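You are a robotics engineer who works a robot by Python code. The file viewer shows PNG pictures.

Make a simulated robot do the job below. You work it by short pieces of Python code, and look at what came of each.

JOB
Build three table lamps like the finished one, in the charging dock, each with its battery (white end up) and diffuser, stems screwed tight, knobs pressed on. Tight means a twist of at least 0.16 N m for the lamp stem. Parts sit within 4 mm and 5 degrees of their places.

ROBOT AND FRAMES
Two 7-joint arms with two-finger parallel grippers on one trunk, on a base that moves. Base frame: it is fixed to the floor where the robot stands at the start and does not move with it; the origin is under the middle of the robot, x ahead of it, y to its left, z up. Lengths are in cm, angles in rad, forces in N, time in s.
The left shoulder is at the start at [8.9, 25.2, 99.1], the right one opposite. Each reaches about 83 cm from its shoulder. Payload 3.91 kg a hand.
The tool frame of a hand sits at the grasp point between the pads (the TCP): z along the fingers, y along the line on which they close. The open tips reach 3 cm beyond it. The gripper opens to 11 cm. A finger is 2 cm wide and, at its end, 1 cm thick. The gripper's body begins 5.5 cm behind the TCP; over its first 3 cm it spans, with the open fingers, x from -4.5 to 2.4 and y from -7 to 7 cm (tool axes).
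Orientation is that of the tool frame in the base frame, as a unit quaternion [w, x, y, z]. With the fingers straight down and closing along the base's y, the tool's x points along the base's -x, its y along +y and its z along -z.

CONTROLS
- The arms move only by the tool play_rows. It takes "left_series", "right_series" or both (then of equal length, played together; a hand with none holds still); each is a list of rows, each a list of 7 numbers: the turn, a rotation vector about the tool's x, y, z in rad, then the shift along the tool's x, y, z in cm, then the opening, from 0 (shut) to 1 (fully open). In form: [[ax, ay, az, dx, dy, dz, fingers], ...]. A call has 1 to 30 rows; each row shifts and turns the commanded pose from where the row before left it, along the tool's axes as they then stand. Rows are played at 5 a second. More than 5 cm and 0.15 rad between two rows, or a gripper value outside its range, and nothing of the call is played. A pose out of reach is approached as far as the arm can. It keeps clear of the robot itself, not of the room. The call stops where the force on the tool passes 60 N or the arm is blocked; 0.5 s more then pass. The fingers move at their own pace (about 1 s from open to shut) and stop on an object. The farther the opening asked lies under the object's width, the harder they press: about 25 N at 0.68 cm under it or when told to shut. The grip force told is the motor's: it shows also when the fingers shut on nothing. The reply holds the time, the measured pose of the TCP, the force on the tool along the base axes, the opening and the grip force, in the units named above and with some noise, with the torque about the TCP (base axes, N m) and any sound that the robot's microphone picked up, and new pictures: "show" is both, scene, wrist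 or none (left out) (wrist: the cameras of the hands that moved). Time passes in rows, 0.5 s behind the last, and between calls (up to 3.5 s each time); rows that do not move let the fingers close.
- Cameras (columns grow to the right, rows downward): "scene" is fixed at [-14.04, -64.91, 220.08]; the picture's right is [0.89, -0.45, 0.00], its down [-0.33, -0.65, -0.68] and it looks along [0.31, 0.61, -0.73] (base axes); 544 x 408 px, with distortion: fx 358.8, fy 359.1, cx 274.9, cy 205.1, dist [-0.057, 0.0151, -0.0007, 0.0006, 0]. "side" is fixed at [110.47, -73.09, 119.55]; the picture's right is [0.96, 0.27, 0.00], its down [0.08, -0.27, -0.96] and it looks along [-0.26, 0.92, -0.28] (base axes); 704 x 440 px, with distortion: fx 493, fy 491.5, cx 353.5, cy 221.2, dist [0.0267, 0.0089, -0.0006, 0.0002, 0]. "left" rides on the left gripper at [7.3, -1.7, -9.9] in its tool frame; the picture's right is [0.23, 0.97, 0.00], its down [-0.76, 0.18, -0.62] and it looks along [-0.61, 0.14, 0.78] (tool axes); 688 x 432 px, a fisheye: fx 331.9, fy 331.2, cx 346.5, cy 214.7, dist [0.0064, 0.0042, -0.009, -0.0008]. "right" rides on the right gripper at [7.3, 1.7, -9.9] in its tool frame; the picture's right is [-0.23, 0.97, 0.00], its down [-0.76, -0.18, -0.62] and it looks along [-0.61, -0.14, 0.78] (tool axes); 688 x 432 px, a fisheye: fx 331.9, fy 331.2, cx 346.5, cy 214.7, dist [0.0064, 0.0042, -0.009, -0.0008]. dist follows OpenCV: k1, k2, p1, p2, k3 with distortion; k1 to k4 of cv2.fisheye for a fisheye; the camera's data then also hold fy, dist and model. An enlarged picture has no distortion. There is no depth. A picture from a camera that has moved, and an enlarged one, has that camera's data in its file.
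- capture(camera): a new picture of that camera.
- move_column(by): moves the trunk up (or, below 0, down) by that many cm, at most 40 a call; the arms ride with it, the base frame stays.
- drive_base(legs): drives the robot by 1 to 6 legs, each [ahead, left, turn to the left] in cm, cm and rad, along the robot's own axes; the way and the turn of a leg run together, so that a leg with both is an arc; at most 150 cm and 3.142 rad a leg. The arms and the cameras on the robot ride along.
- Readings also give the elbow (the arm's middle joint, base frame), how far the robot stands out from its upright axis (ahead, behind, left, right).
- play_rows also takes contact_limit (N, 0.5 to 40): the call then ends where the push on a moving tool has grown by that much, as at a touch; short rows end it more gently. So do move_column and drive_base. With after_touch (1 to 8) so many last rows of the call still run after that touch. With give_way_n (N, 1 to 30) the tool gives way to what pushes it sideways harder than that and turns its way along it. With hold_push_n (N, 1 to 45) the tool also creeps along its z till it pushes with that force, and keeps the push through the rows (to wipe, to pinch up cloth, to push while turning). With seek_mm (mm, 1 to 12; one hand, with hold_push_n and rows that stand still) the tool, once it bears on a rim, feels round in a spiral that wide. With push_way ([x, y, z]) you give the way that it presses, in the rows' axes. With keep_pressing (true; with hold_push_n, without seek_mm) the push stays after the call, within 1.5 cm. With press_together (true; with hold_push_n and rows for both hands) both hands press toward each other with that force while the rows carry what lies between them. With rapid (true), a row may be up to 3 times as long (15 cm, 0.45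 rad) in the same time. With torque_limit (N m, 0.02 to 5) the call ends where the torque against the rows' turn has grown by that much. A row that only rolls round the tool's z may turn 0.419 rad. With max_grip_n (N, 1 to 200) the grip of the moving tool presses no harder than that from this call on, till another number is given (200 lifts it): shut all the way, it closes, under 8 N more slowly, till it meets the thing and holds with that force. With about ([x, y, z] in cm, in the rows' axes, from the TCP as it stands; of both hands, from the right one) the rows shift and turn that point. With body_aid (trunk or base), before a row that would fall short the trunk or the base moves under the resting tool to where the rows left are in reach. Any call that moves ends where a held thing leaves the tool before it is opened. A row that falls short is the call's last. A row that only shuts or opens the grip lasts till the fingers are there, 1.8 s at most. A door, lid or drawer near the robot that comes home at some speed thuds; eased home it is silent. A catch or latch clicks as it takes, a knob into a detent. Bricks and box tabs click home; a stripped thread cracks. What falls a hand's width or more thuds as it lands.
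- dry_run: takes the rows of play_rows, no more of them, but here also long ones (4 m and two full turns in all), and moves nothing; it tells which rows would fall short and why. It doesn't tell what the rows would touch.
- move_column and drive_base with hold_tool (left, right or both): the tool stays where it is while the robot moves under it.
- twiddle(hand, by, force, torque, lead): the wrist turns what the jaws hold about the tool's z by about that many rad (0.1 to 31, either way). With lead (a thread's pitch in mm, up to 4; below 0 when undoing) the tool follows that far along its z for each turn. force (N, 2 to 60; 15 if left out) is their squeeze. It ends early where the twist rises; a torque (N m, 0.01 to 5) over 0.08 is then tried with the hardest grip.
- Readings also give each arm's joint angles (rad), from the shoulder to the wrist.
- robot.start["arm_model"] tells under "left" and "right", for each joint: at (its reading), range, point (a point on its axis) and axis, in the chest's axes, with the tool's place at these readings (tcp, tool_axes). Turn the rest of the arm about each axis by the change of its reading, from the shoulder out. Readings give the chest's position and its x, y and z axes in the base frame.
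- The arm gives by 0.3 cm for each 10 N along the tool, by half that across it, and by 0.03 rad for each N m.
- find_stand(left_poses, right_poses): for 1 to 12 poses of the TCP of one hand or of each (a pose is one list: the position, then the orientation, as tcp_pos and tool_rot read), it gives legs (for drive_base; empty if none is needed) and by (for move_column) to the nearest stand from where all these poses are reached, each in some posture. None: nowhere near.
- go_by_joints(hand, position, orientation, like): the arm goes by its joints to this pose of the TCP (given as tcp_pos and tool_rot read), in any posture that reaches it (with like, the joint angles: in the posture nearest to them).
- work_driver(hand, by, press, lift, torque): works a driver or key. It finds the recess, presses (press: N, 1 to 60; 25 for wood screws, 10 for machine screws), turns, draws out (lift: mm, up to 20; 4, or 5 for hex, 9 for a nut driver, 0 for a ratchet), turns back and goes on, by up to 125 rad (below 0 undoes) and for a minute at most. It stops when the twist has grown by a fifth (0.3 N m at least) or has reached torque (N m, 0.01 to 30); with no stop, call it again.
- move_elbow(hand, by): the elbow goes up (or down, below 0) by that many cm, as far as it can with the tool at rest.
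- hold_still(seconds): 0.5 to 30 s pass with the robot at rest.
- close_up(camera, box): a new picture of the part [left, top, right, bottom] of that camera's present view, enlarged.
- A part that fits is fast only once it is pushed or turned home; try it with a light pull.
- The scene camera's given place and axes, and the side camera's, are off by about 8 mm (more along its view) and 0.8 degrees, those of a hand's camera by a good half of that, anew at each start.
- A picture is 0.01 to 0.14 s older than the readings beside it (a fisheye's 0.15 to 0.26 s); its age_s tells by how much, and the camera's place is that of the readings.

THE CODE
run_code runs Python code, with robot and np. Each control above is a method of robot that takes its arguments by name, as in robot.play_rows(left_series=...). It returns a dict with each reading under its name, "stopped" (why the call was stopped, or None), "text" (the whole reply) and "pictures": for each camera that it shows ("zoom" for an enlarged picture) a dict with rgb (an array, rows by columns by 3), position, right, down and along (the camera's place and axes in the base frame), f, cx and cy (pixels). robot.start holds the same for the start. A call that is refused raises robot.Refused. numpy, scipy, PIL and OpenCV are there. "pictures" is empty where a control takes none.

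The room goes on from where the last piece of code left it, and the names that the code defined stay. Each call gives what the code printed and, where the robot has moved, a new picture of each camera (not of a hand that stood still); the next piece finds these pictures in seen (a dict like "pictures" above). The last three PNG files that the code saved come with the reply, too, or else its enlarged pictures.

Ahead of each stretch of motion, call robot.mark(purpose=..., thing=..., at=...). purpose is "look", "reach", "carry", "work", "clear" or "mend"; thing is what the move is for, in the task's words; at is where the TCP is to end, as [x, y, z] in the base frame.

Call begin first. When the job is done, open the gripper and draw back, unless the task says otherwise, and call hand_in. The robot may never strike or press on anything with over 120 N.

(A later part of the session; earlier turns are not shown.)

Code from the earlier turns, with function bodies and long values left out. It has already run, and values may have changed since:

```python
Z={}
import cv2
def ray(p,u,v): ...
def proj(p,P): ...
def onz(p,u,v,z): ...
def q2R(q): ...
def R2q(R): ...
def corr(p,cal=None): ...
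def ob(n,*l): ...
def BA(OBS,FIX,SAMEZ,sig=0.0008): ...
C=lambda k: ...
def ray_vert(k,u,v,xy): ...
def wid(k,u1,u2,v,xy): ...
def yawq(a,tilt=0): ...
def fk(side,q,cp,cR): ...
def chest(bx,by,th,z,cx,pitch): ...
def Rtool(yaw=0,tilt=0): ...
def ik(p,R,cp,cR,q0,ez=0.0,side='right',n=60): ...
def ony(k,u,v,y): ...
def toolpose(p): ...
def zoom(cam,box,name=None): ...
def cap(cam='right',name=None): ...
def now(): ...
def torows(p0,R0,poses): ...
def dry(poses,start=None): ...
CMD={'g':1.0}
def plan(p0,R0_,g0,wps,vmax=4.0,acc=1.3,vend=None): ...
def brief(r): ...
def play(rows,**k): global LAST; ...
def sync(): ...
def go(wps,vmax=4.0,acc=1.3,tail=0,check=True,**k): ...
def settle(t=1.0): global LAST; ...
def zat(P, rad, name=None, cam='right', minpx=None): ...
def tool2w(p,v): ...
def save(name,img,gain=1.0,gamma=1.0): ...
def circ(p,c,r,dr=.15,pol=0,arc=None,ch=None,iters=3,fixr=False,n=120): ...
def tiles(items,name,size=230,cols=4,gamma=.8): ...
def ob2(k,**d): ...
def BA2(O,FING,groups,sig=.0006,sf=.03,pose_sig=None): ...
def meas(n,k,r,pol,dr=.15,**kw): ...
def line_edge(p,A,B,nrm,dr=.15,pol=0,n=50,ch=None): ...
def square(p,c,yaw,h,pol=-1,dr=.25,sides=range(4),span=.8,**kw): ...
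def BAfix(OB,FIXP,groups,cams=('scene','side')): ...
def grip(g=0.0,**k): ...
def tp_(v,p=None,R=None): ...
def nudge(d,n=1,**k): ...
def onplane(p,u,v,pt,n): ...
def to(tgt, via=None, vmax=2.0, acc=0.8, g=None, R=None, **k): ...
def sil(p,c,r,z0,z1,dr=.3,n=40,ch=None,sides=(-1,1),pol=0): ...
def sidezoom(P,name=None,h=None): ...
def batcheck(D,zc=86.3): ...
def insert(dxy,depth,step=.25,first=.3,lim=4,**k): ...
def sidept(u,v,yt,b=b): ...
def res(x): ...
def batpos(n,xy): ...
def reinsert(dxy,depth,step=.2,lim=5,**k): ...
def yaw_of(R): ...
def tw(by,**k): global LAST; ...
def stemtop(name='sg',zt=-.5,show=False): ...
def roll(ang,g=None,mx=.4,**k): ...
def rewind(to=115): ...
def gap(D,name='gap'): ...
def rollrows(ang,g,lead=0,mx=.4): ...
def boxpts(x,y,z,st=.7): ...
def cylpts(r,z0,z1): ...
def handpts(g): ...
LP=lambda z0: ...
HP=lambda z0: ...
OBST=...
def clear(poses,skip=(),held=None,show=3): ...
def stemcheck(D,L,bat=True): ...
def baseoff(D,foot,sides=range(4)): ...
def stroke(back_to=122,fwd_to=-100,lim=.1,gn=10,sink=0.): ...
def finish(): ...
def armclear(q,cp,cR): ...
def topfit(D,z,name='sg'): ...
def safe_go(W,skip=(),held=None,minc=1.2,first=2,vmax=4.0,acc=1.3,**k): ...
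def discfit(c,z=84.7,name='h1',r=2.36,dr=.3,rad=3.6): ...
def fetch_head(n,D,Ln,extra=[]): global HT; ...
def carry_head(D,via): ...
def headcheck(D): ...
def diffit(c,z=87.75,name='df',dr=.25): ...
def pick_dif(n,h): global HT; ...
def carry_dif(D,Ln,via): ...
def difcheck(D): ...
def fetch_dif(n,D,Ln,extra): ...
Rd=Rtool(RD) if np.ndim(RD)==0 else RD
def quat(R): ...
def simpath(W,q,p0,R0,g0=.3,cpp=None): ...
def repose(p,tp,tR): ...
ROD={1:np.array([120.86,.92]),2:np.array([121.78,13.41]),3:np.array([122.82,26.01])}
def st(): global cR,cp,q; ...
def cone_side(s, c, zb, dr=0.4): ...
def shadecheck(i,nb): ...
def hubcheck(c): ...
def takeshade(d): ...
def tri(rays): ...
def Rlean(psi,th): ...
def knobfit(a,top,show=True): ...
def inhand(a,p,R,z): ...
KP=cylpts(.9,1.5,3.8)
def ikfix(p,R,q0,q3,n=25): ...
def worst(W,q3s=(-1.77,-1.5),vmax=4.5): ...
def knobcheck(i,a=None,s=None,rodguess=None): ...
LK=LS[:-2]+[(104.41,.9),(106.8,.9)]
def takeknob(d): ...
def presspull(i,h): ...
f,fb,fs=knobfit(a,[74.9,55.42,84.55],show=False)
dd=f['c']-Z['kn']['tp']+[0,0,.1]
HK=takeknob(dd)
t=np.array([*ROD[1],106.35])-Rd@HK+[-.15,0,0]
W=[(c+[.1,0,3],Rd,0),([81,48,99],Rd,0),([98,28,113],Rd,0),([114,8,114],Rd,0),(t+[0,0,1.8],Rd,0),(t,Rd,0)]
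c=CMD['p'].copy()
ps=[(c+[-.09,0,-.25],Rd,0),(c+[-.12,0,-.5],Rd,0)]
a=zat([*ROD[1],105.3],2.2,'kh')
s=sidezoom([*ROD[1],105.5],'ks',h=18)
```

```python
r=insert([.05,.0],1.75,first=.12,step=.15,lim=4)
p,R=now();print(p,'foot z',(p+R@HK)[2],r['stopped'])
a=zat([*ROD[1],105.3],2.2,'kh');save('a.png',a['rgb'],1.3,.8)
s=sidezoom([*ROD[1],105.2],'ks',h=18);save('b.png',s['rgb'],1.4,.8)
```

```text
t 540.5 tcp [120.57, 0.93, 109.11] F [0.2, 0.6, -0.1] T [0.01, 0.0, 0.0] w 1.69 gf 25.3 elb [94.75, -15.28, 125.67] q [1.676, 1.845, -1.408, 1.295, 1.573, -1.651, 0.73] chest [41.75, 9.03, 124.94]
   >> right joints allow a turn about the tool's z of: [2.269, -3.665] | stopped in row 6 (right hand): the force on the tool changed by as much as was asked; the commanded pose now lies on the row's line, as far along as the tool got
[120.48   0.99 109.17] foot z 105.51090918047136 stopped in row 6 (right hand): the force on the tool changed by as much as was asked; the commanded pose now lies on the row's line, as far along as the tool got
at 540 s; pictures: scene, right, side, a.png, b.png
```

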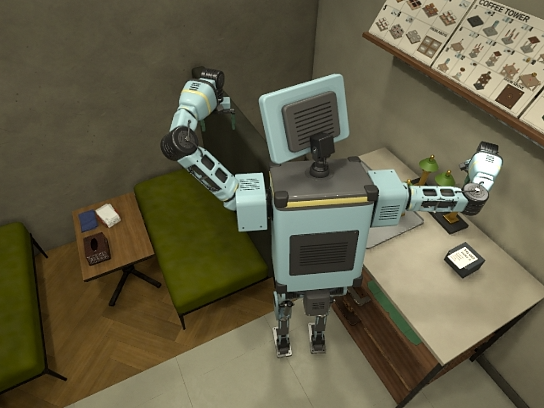

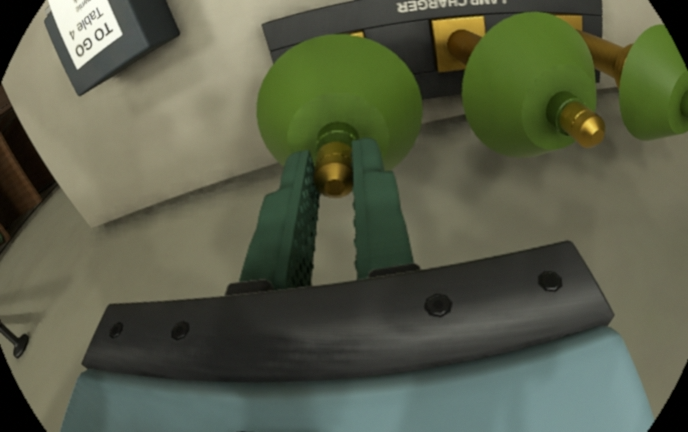

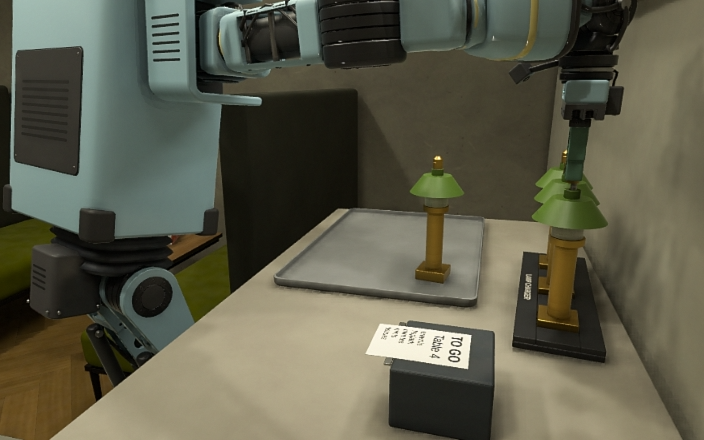

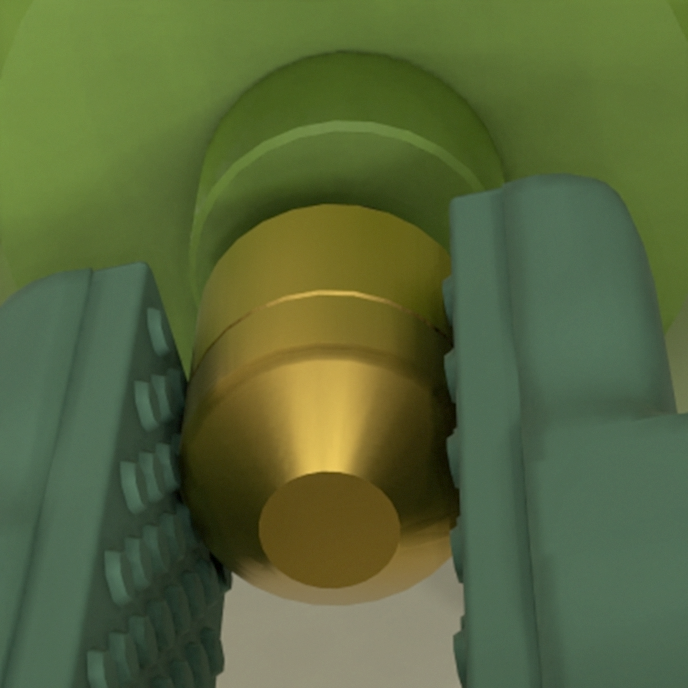

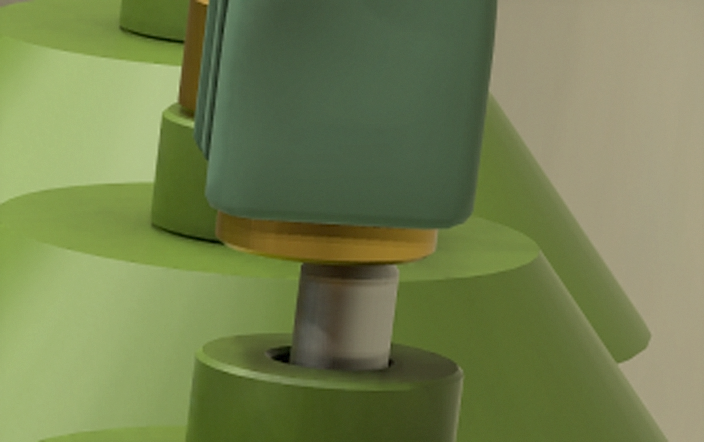

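```python
robot.mark(purpose='mend',thing='knob',at=[120.7,0.97,108.1])
out=knobcheck(1,a,s)
r=nudge([.16,0,.1])
a=zat([*ROD[1],105.3],2.2,'kh');save('a.png',a['rgb'],1.3,.8)
s=sidezoom([*ROD[1],105.2],'ks',h=18);save('b.png',s['rgb'],1.4,.8)
out=knobcheck(1,a,s)
```

```text
foot [120.57   0.96 105.51] 1.0 hub [120.76   0.95 104.35] 1.113 hole [120.69   0.99 104.35] rod r 0.35 0.59 | side r 0.786 0.401 0.55 0.96
d hand lateral -0.144 [-0.33 -0.94] side 0.215 [ 0.99 -0.14] => d [0.23 0.07]  hole-foot [0.12 0.04] knob sil off [0.08 0.08] gap 0.06
t 540.9 tcp [120.87, 1.04, 109.23] F [-0.7, -0.1, -0.3] T [-0.01, -0.01, 0.0] w 1.69 gf 25.2 elb [94.66, -15.03, 125.59] q [1.676, 1.838, -1.403, 1.281, 1.569, -1.655, 0.721] chest [41.78, 9.04, 124.94]
   >> right joints allow a turn about the tool's z of: [2.269, -3.665]
foot [120.74   0.93 105.57] 1.0 hub [120.86   0.9  104.35] 1.108 hole [121.07   0.82 104.35] rod r 0.258 0.57 | side r 0.862 0.398 0.48 0.88
d hand lateral 0.015 [-0.34 -0.94] side 0.052 [ 0.99 -0.14] => d [ 0.05 -0.03]  hole-foot [ 0.33 -0.11] knob sil off [0.1  0.11] gap 0.12
at 541 s; pictures: scene, side, a.png, b.png, t.png
```

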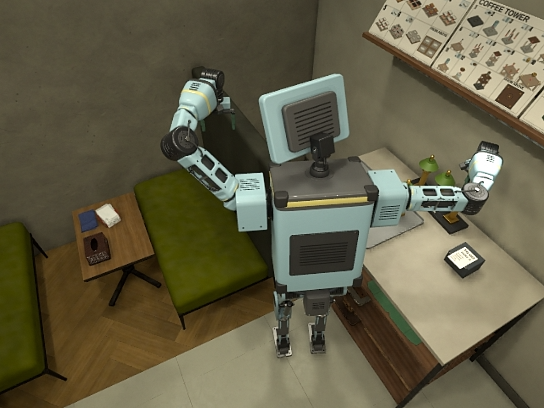

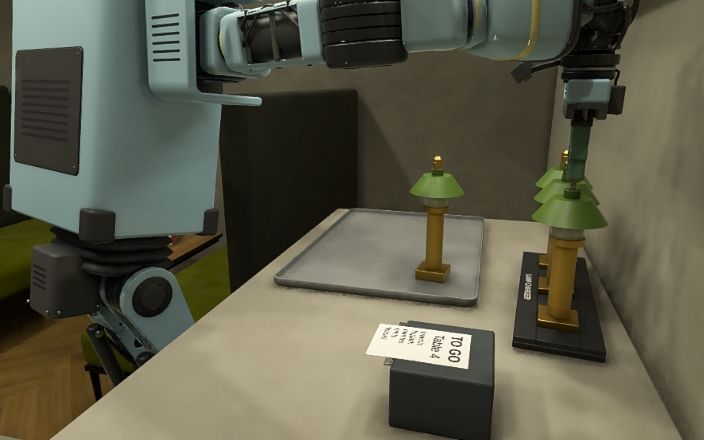

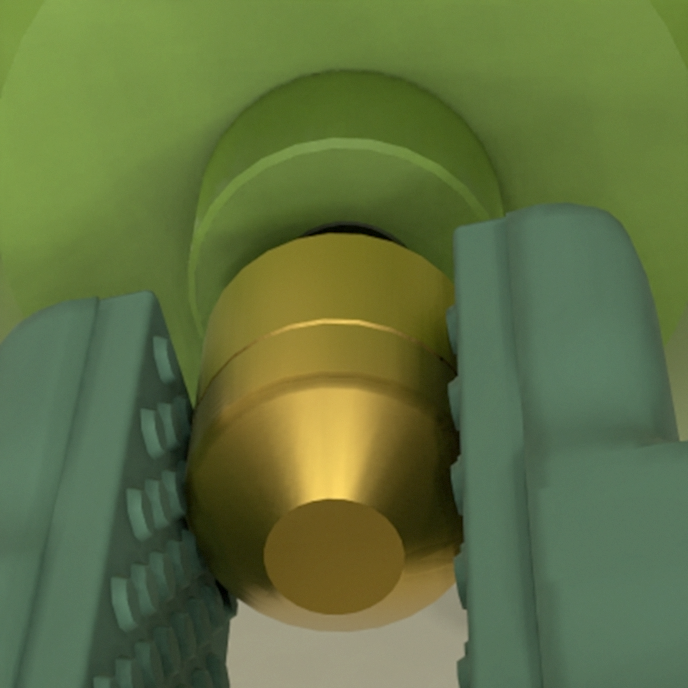

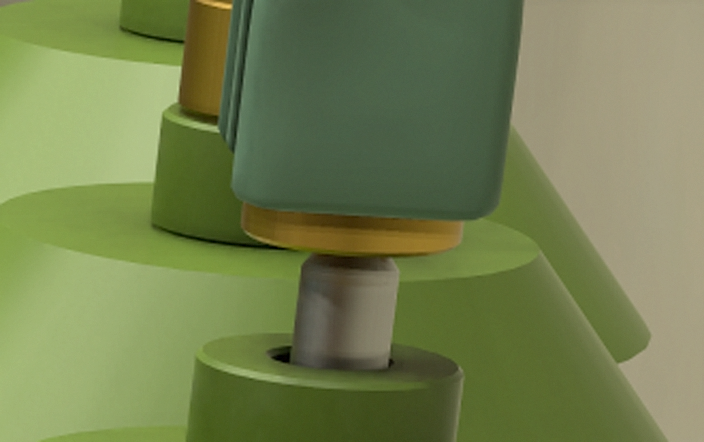

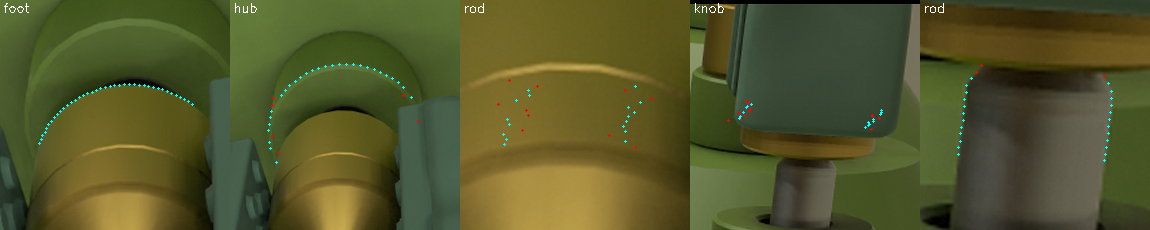

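```python
robot.mark(purpose='carry',thing='knob',at=[120.7,0.97,108.1])
r=insert([.01,.0],1.55,first=.15,step=.15,lim=4)
p,R=now();print(p,'foot z',(p+R@HK)[2],r['stopped'])
a=zat([*ROD[1],105.3],2.2,'kh');save('a.png',a['rgb'],1.3,.8)
s=sidezoom([*ROD[1],105.2],'ks',h=18);save('b.png',s['rgb'],1.4,.8)
```

```text
t 543.4 tcp [120.78, 0.97, 108.2] F [0.1, -1.2, -0.2] T [-0.03, 0.01, 0.02] w 1.69 gf 24.8 elb [94.55, -15.52, 125.67] q [1.665, 1.841, -1.431, 1.285, 1.583, -1.621, 0.723] chest [41.76, 9.02, 124.94]
   >> right joints allow a turn about the tool's z of: [2.269, -3.665] | heard: snap | stopped in row 10 (right hand): the force on the tool changed by as much as was asked; the commanded pose now lies on the row's line, as far along as the tool got
[120.69   0.99 108.31] foot z 104.64472495966895 stopped in row 10 (right hand): the force on the tool changed by as much as was asked; the commanded pose now lies on the row's line, as far along as the tool got
at 543 s; pictures: scene, right, side, a.png, b.png
```

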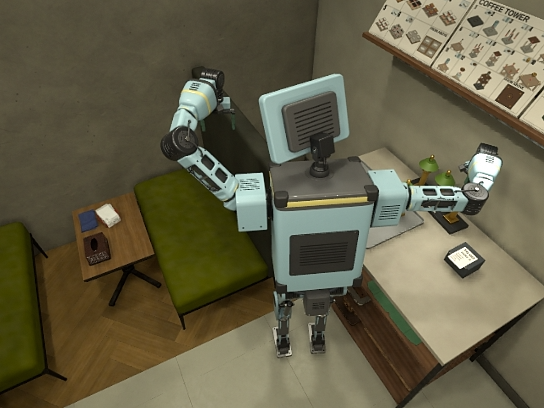

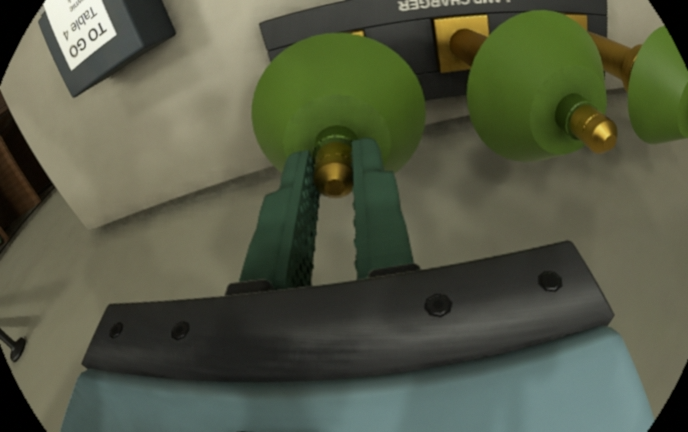

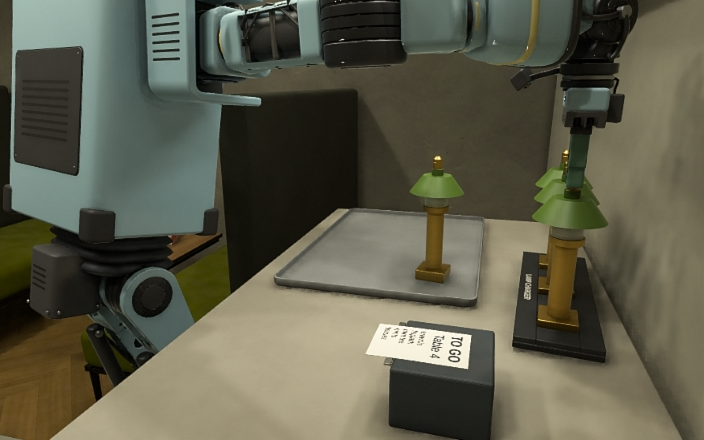

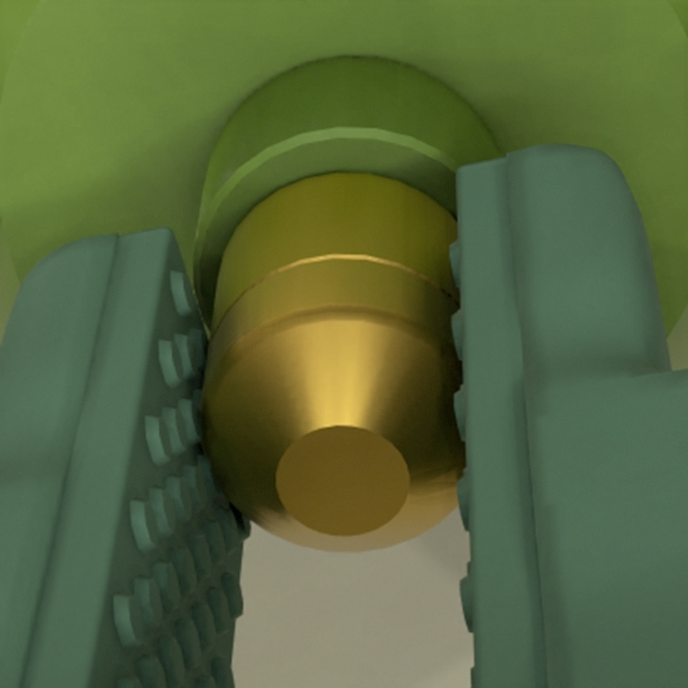

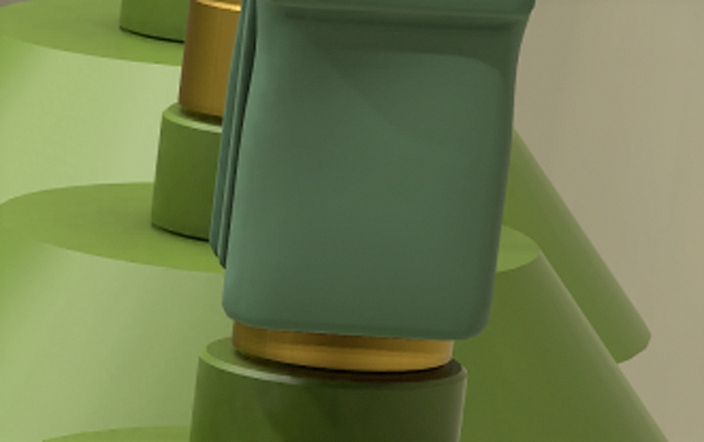

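```python
presspull(1,18)
s=sidezoom([*ROD[1],96.5],'k3',h=25);save('c.png',s['rgb'],1.4,.8)
```

```text
t 545.1 tcp [120.76, 0.96, 108.2] F [1.6, -0.8, 3.5] T [0.0, -0.04, -0.01] w 1.69 gf 25.2 elb [94.55, -15.52, 125.67] q [1.662, 1.841, -1.431, 1.285, 1.585, -1.616, 0.723] chest [41.72, 9.02, 124.94]
   >> right joints allow a turn about the tool's z of: [2.269, -3.665] | stopped in row 6 (right hand): the force on the tool changed by as much as was asked; the commanded pose now lies on the row's line, as far along as the tool got
pressed foot z 104.6431977623425 True
t 546.2 tcp [120.74, 1.05, 108.28] F [-0.1, 0.1, -2.1] T [-0.05, -0.02, -0.02] w 1.69 gf 25.1 elb [94.55, -15.52, 125.67] q [1.662, 1.843, -1.422, 1.288, 1.583, -1.627, 0.726] chest [41.78, 9.03, 124.94]
   >> right joints allow a turn about the tool's z of: [2.269, -3.665]
pulled foot z 104.71751942435728 None
at 546 s; pictures: scene, side, b.png, a.png, c.png
```

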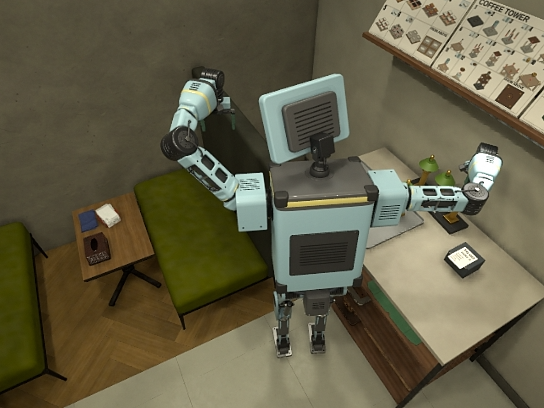

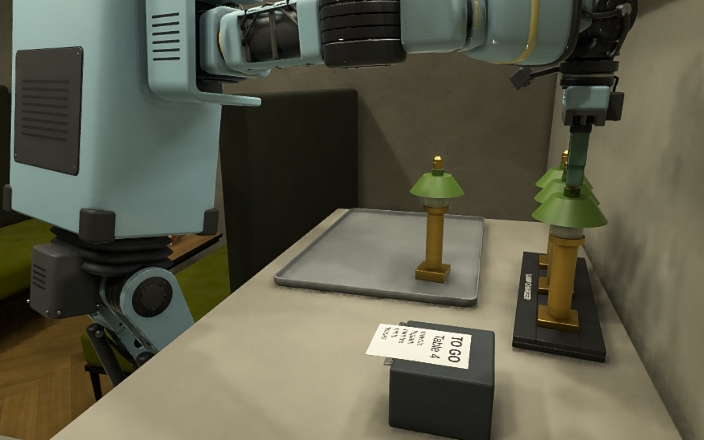

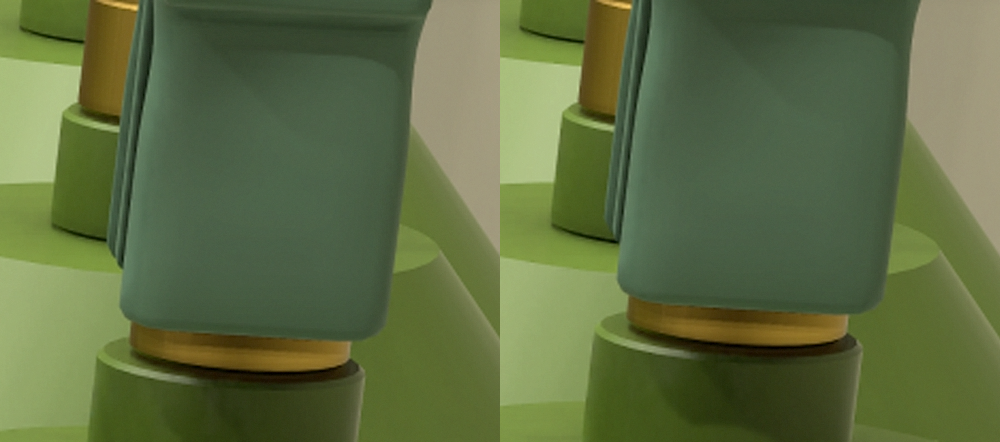

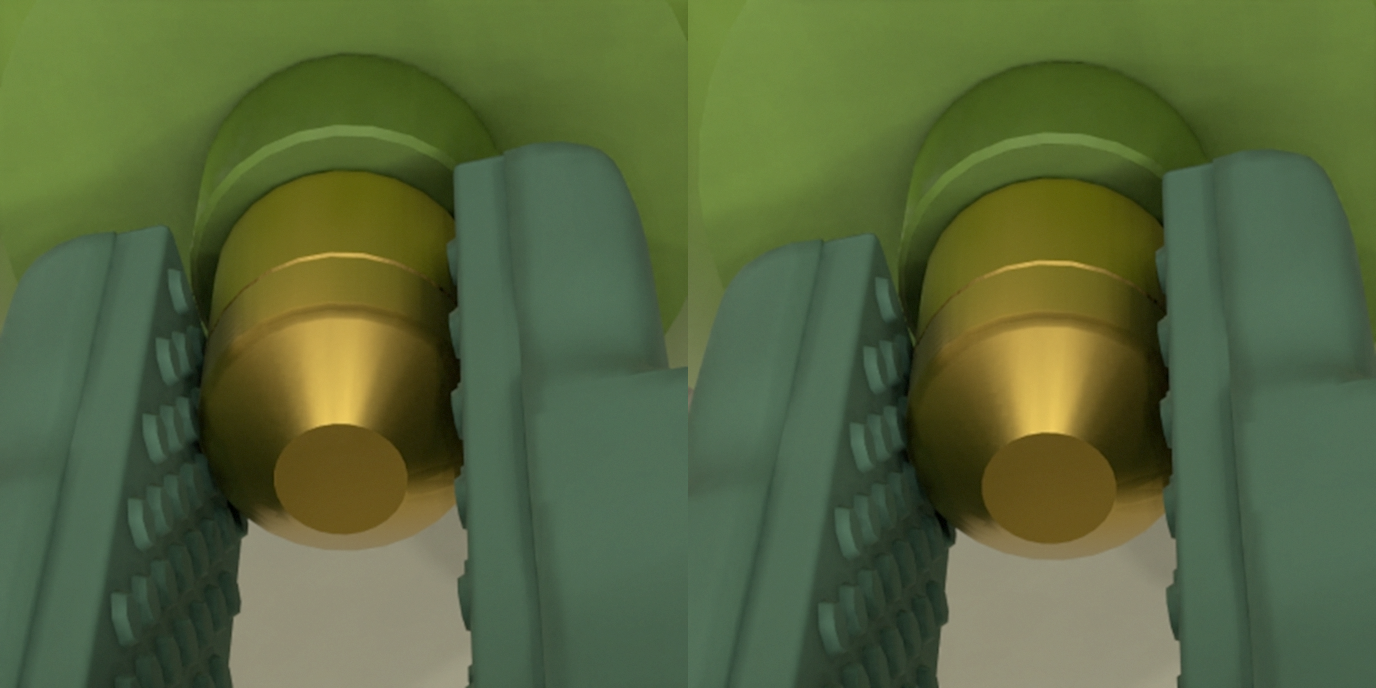

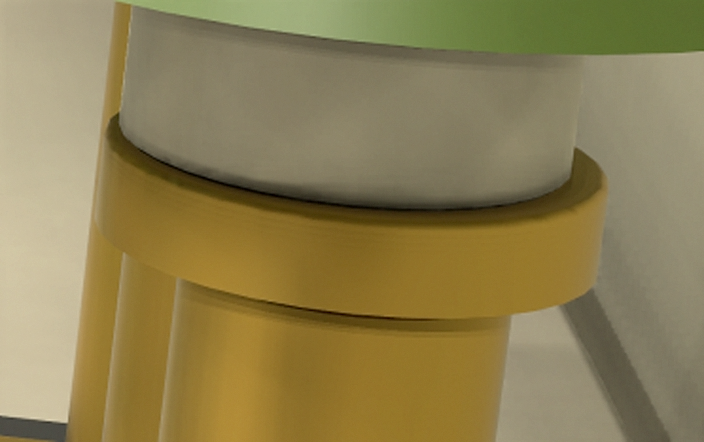

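```python
r=play([[0,0,0,0,0,.12,0]]*6,contact_limit=5);p,R=now();print('down',p,'foot z',(p+R@HK)[2],r['stopped'])
s=sidezoom([*ROD[1],96.5],'k4',h=25);save('c.png',s['rgb'],1.4,.8)
assert r['stopped']
OBST['L1']=(ROD[1],LK)
robot.mark(purpose='clear',thing='knob',at=[103,0,117])
sync();grip(.3);c=CMD['p'].copy()
W=[(c+[-.2,0,2.6],Rd,.36),(c+[-5,0,6],Rd,.65),([103,0,117],Rd,1.0)]
safe_go(W,first=3,vmax=4);p,R=now();st()
```

```text
t 547.9 tcp [120.73, 1.08, 108.17] F [1.0, -0.2, 0.4] T [0.0, 0.0, -0.02] w 1.69 gf 24.9 elb [94.55, -15.52, 125.67] q [1.658, 1.843, -1.428, 1.288, 1.587, -1.618, 0.724] chest [41.75, 9.03, 124.94]
   >> right joints allow a turn about the tool's z of: [2.269, -3.665] | stopped in row 6 (right hand): the force on the tool changed by as much as was asked; the commanded pose now lies on the row's line, as far along as the tool got
down [120.76   1.04 108.16] foot z 104.49278132962796 stopped in row 6 (right hand): the force on the tool changed by as much as was asked; the commanded pose now lies on the row's line, as far along as the tool got
t 548.4 tcp [120.81, 0.94, 107.98] F [-0.3, 0.8, -0.4] T [-0.01, -0.01, 0.01] w 3.32 gf 0.1 elb [94.55, -15.52, 125.67] q [1.658, 1.841, -1.428, 1.283, 1.585, -1.618, 0.721] chest [41.76, 9.03, 124.94]
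   >> right joints allow a turn about the tool's z of: [2.269, -3.665]
clear [('L1', 7.1, [114, 1, 115]), ('L2', 9.9, [114, 1, 115]), ('wall', 12.1, [114, 1, 115])]
rows 9 arm clear 24.9
t 550.6 tcp [103.14, 0.0, 116.86] F [0.3, -0.4, -0.3] T [0.01, -0.01, -0.04] w 10.92 gf 0.1 elb [85.19, -24.48, 129.86] q [1.545, 2.25, -1.134, 2.037, 1.813, -1.738, 1.122] chest [41.75, 9.01, 124.96]
   >> right joints allow a turn about the tool's z of: [1.92, -4.014]
arm (28.1, array([ 85.41, -24.78, 129.87]))
at 551 s; pictures: scene, right, side, c.png
```

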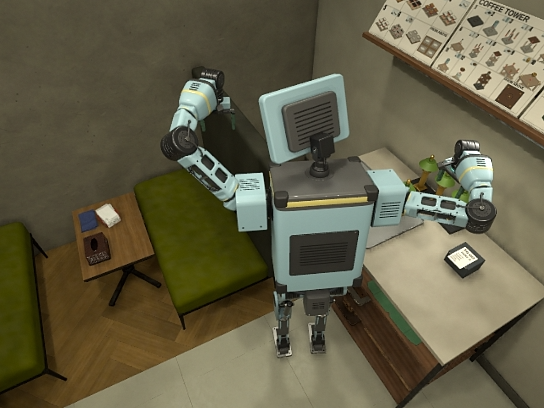

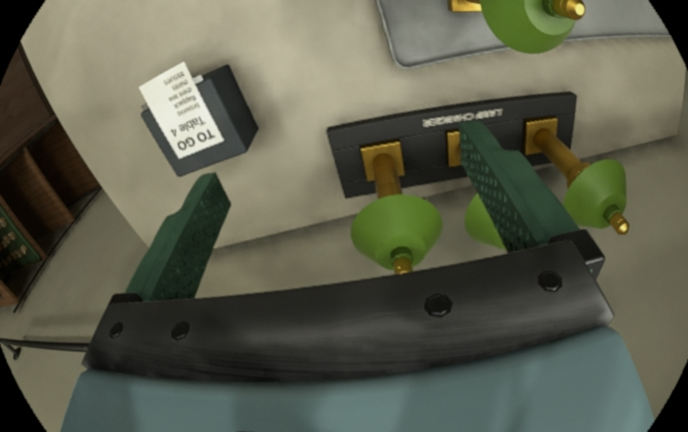

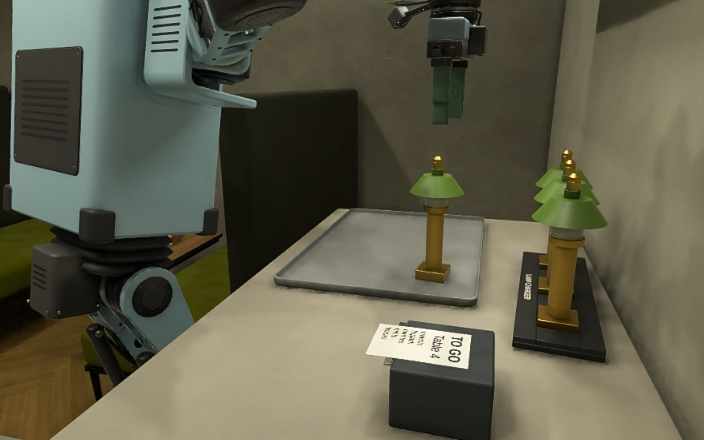

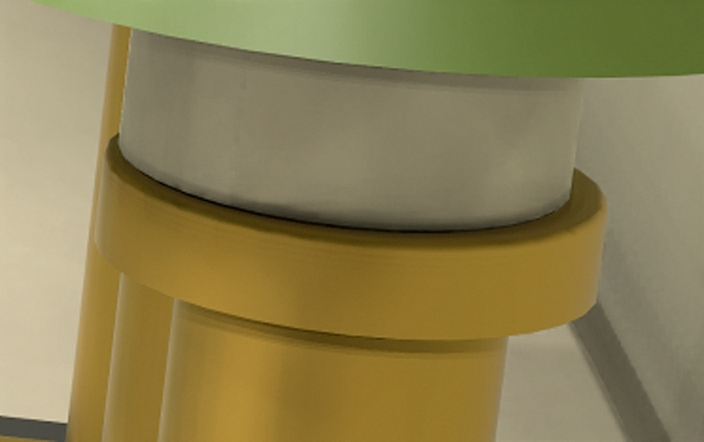

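```python
s=zoom('side',[385,135,625,370],'fin1');save('a.png',s['rgb'],1.4,.8)
s1=zoom('side',[490,140,650,250],'fin2');s2=zoom('side',[500,240,640,365],'fin3');s3=zoom('side',[370,145,500,295],'fin4')
hz=zoom('right',[320,80,650,290],'fin5')
save('b.png',np.vstack([np.hstack([s1['rgb'],s2['rgb']]),np.hstack([s3['rgb'],cv2.resize(hz['rgb'],s3['rgb'].shape[1::-1])])]),1.4,.8)
s0=robot.start['pictures']['side']['rgb'];sn=cap('side')['rgb']
save('c.png',np.hstack([s0[120:440,250:640],sn[120:440,250:640]]),1.3,.8)
print(s['rgb'].shape,s1['rgb'].shape)
```

```text
(442, 704, 3) (442, 704, 3)
at 551 s; pictures: a.png, b.png, c.png
```

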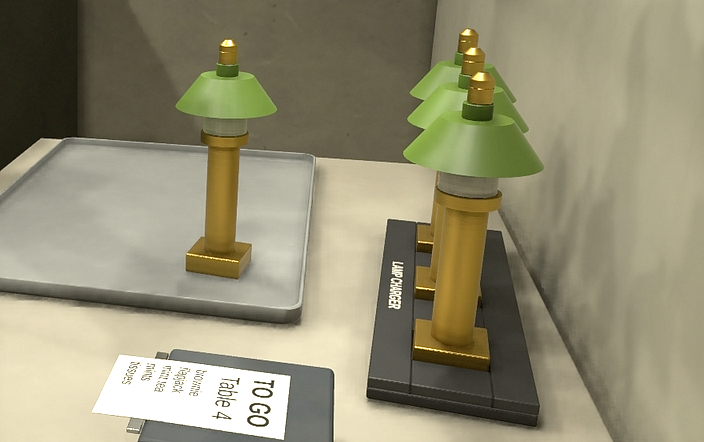

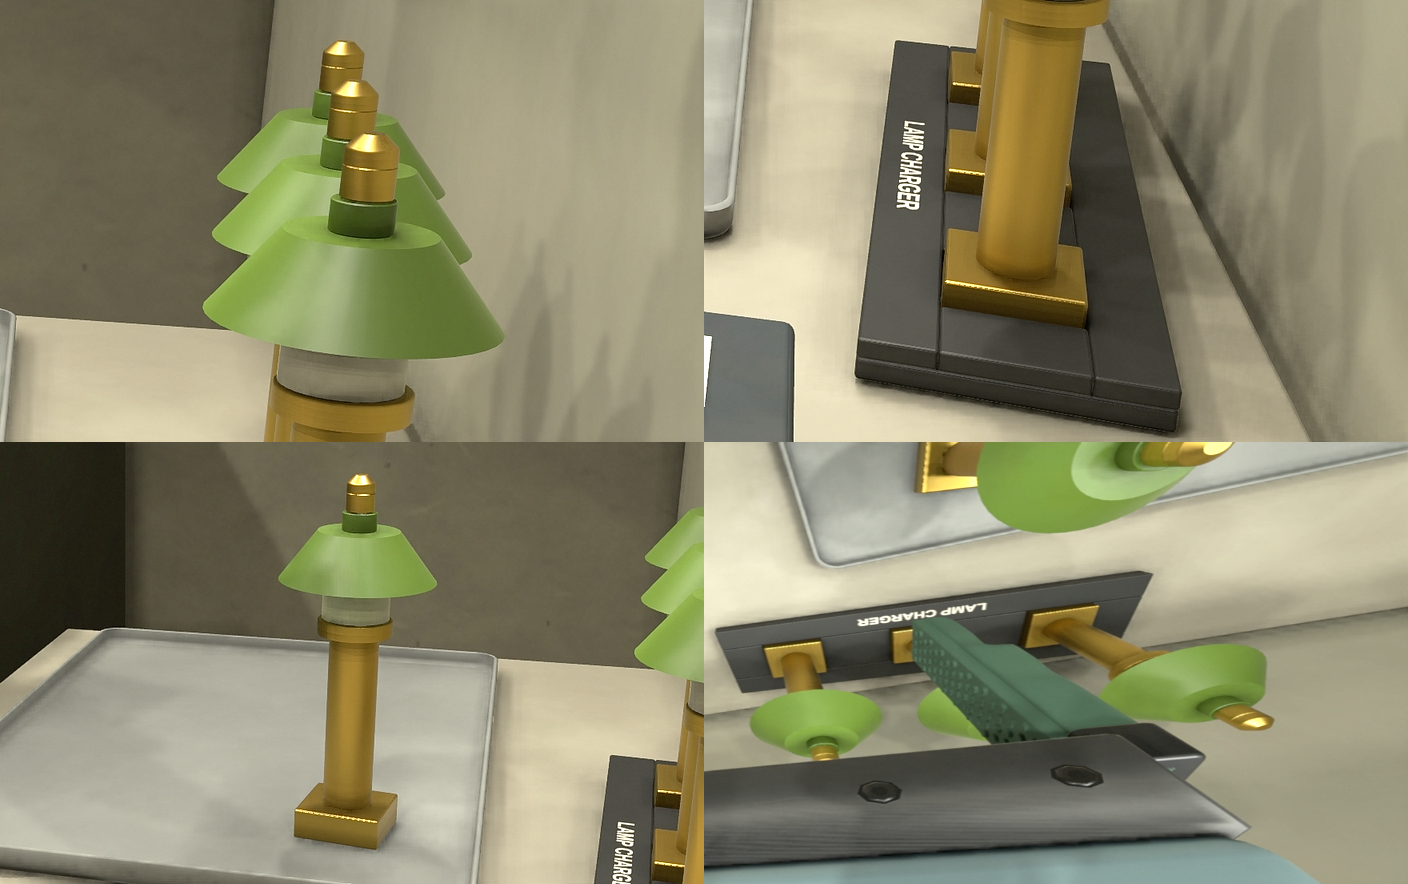

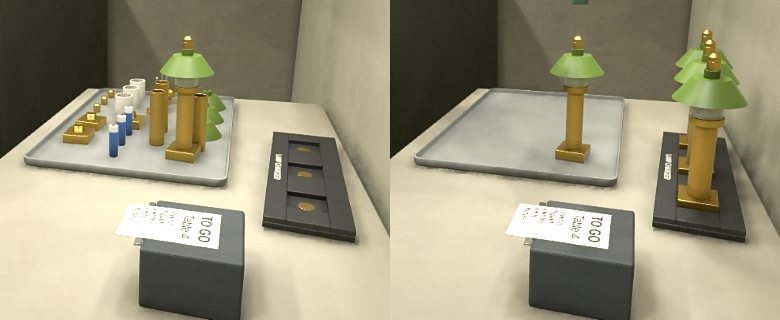

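```python
cam0=np.array([110.47,-73.09])
def front(xy,r):
    v=cam0-np.array(xy);return np.array(xy)+v/np.linalg.norm(v)*r
F=[99.95,17.15]
Z['f_t']=sidezoom([*F,105],h=15);Z['f_b']=sidezoom([*F,85],h=15);Z['l_t']=sidezoom([*ROD[1],105.6],h=18);Z['l_b']=sidezoom([*ROD[1],85],h=18)
save('a.png',np.vstack([np.hstack([Z['f_t']['rgb'],Z['l_t']['rgb']]),np.hstack([Z['f_b']['rgb'],Z['l_b']['rgb']])]),1.4,.8)
for i,uv in zip((1,2,3),[(375,136),(355,82),(344,43)]): print(i,'knob top',ray_vert('fin2',*uv,ROD[i]))
print('finished knob top',ray_vert('fin4',361,35,F))
print('foot fin',ray_vert('fin4',346,367,front(F,1.58)),'foot L1',ray_vert('fin3',313,280,front(ROD[1],1.58)))
```

```text
1 knob top [120.91   0.91 106.2 ]
2 knob top [121.71  13.42 106.29]
3 knob top [122.7   26.02 106.3 ]
finished knob top [ 99.97  17.15 105.58]
foot fin [100.09  15.58  84.09] foot L1 [120.74  -0.66  84.45]
at 551 s; pictures: a.png
```

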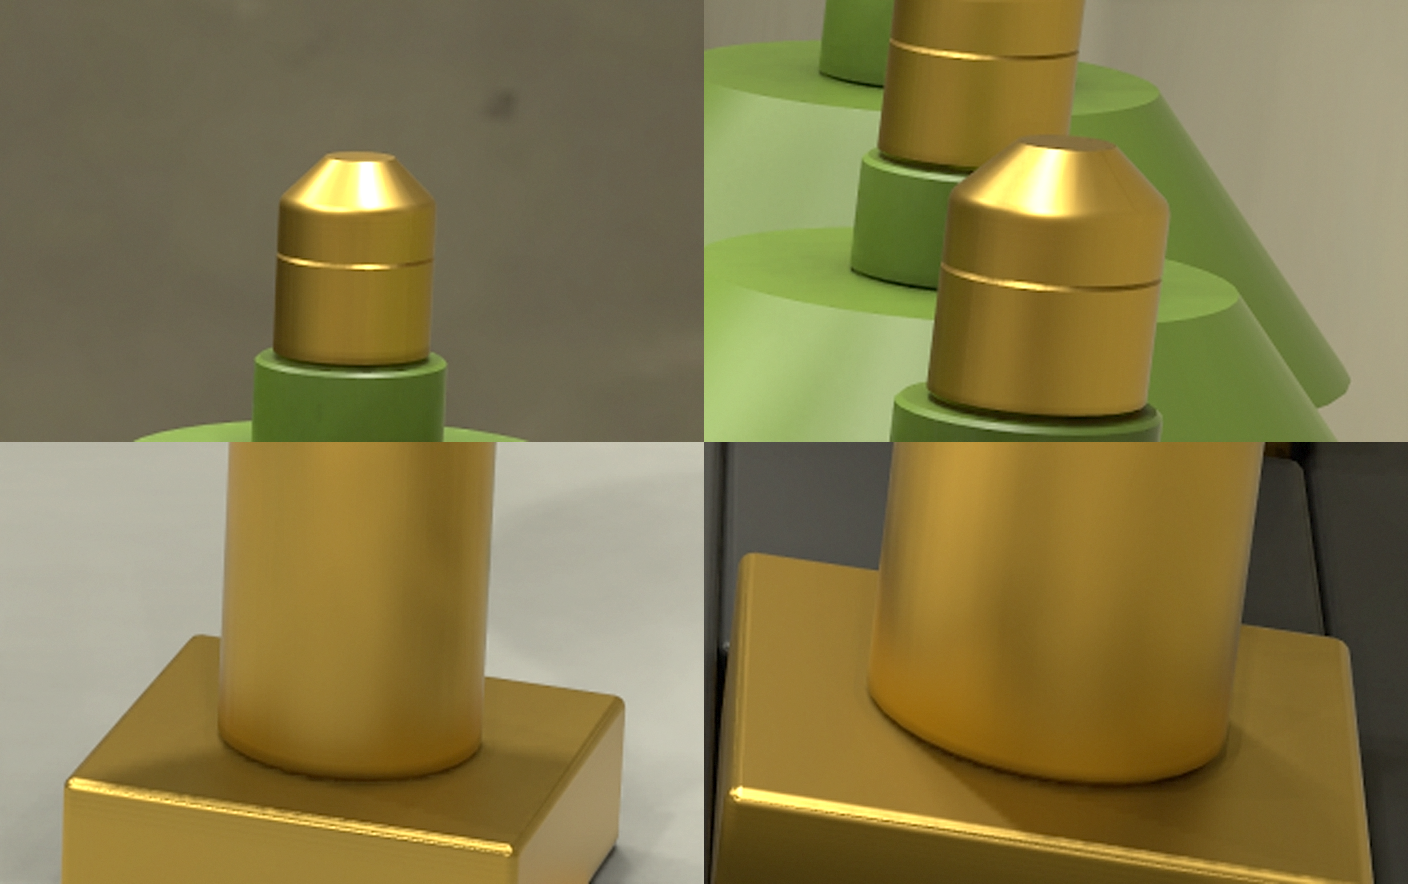

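```python
hf=ray_vert('f_t',361,157,F)[2]-ray_vert('f_b',349,780-442,front(F,1.58))[2]
hl=ray_vert('l_t',1068-704,143,ROD[1])[2]-ray_vert('l_b',1047-704,780-442,front(ROD[1],1.58))[2]
print(hf,hl)
```

```text
21.641664027059036 21.782067581501238
at 551 s; pictures: none, as the robot has not moved
```

Request:
hand_in()

```text
Handed in.
```

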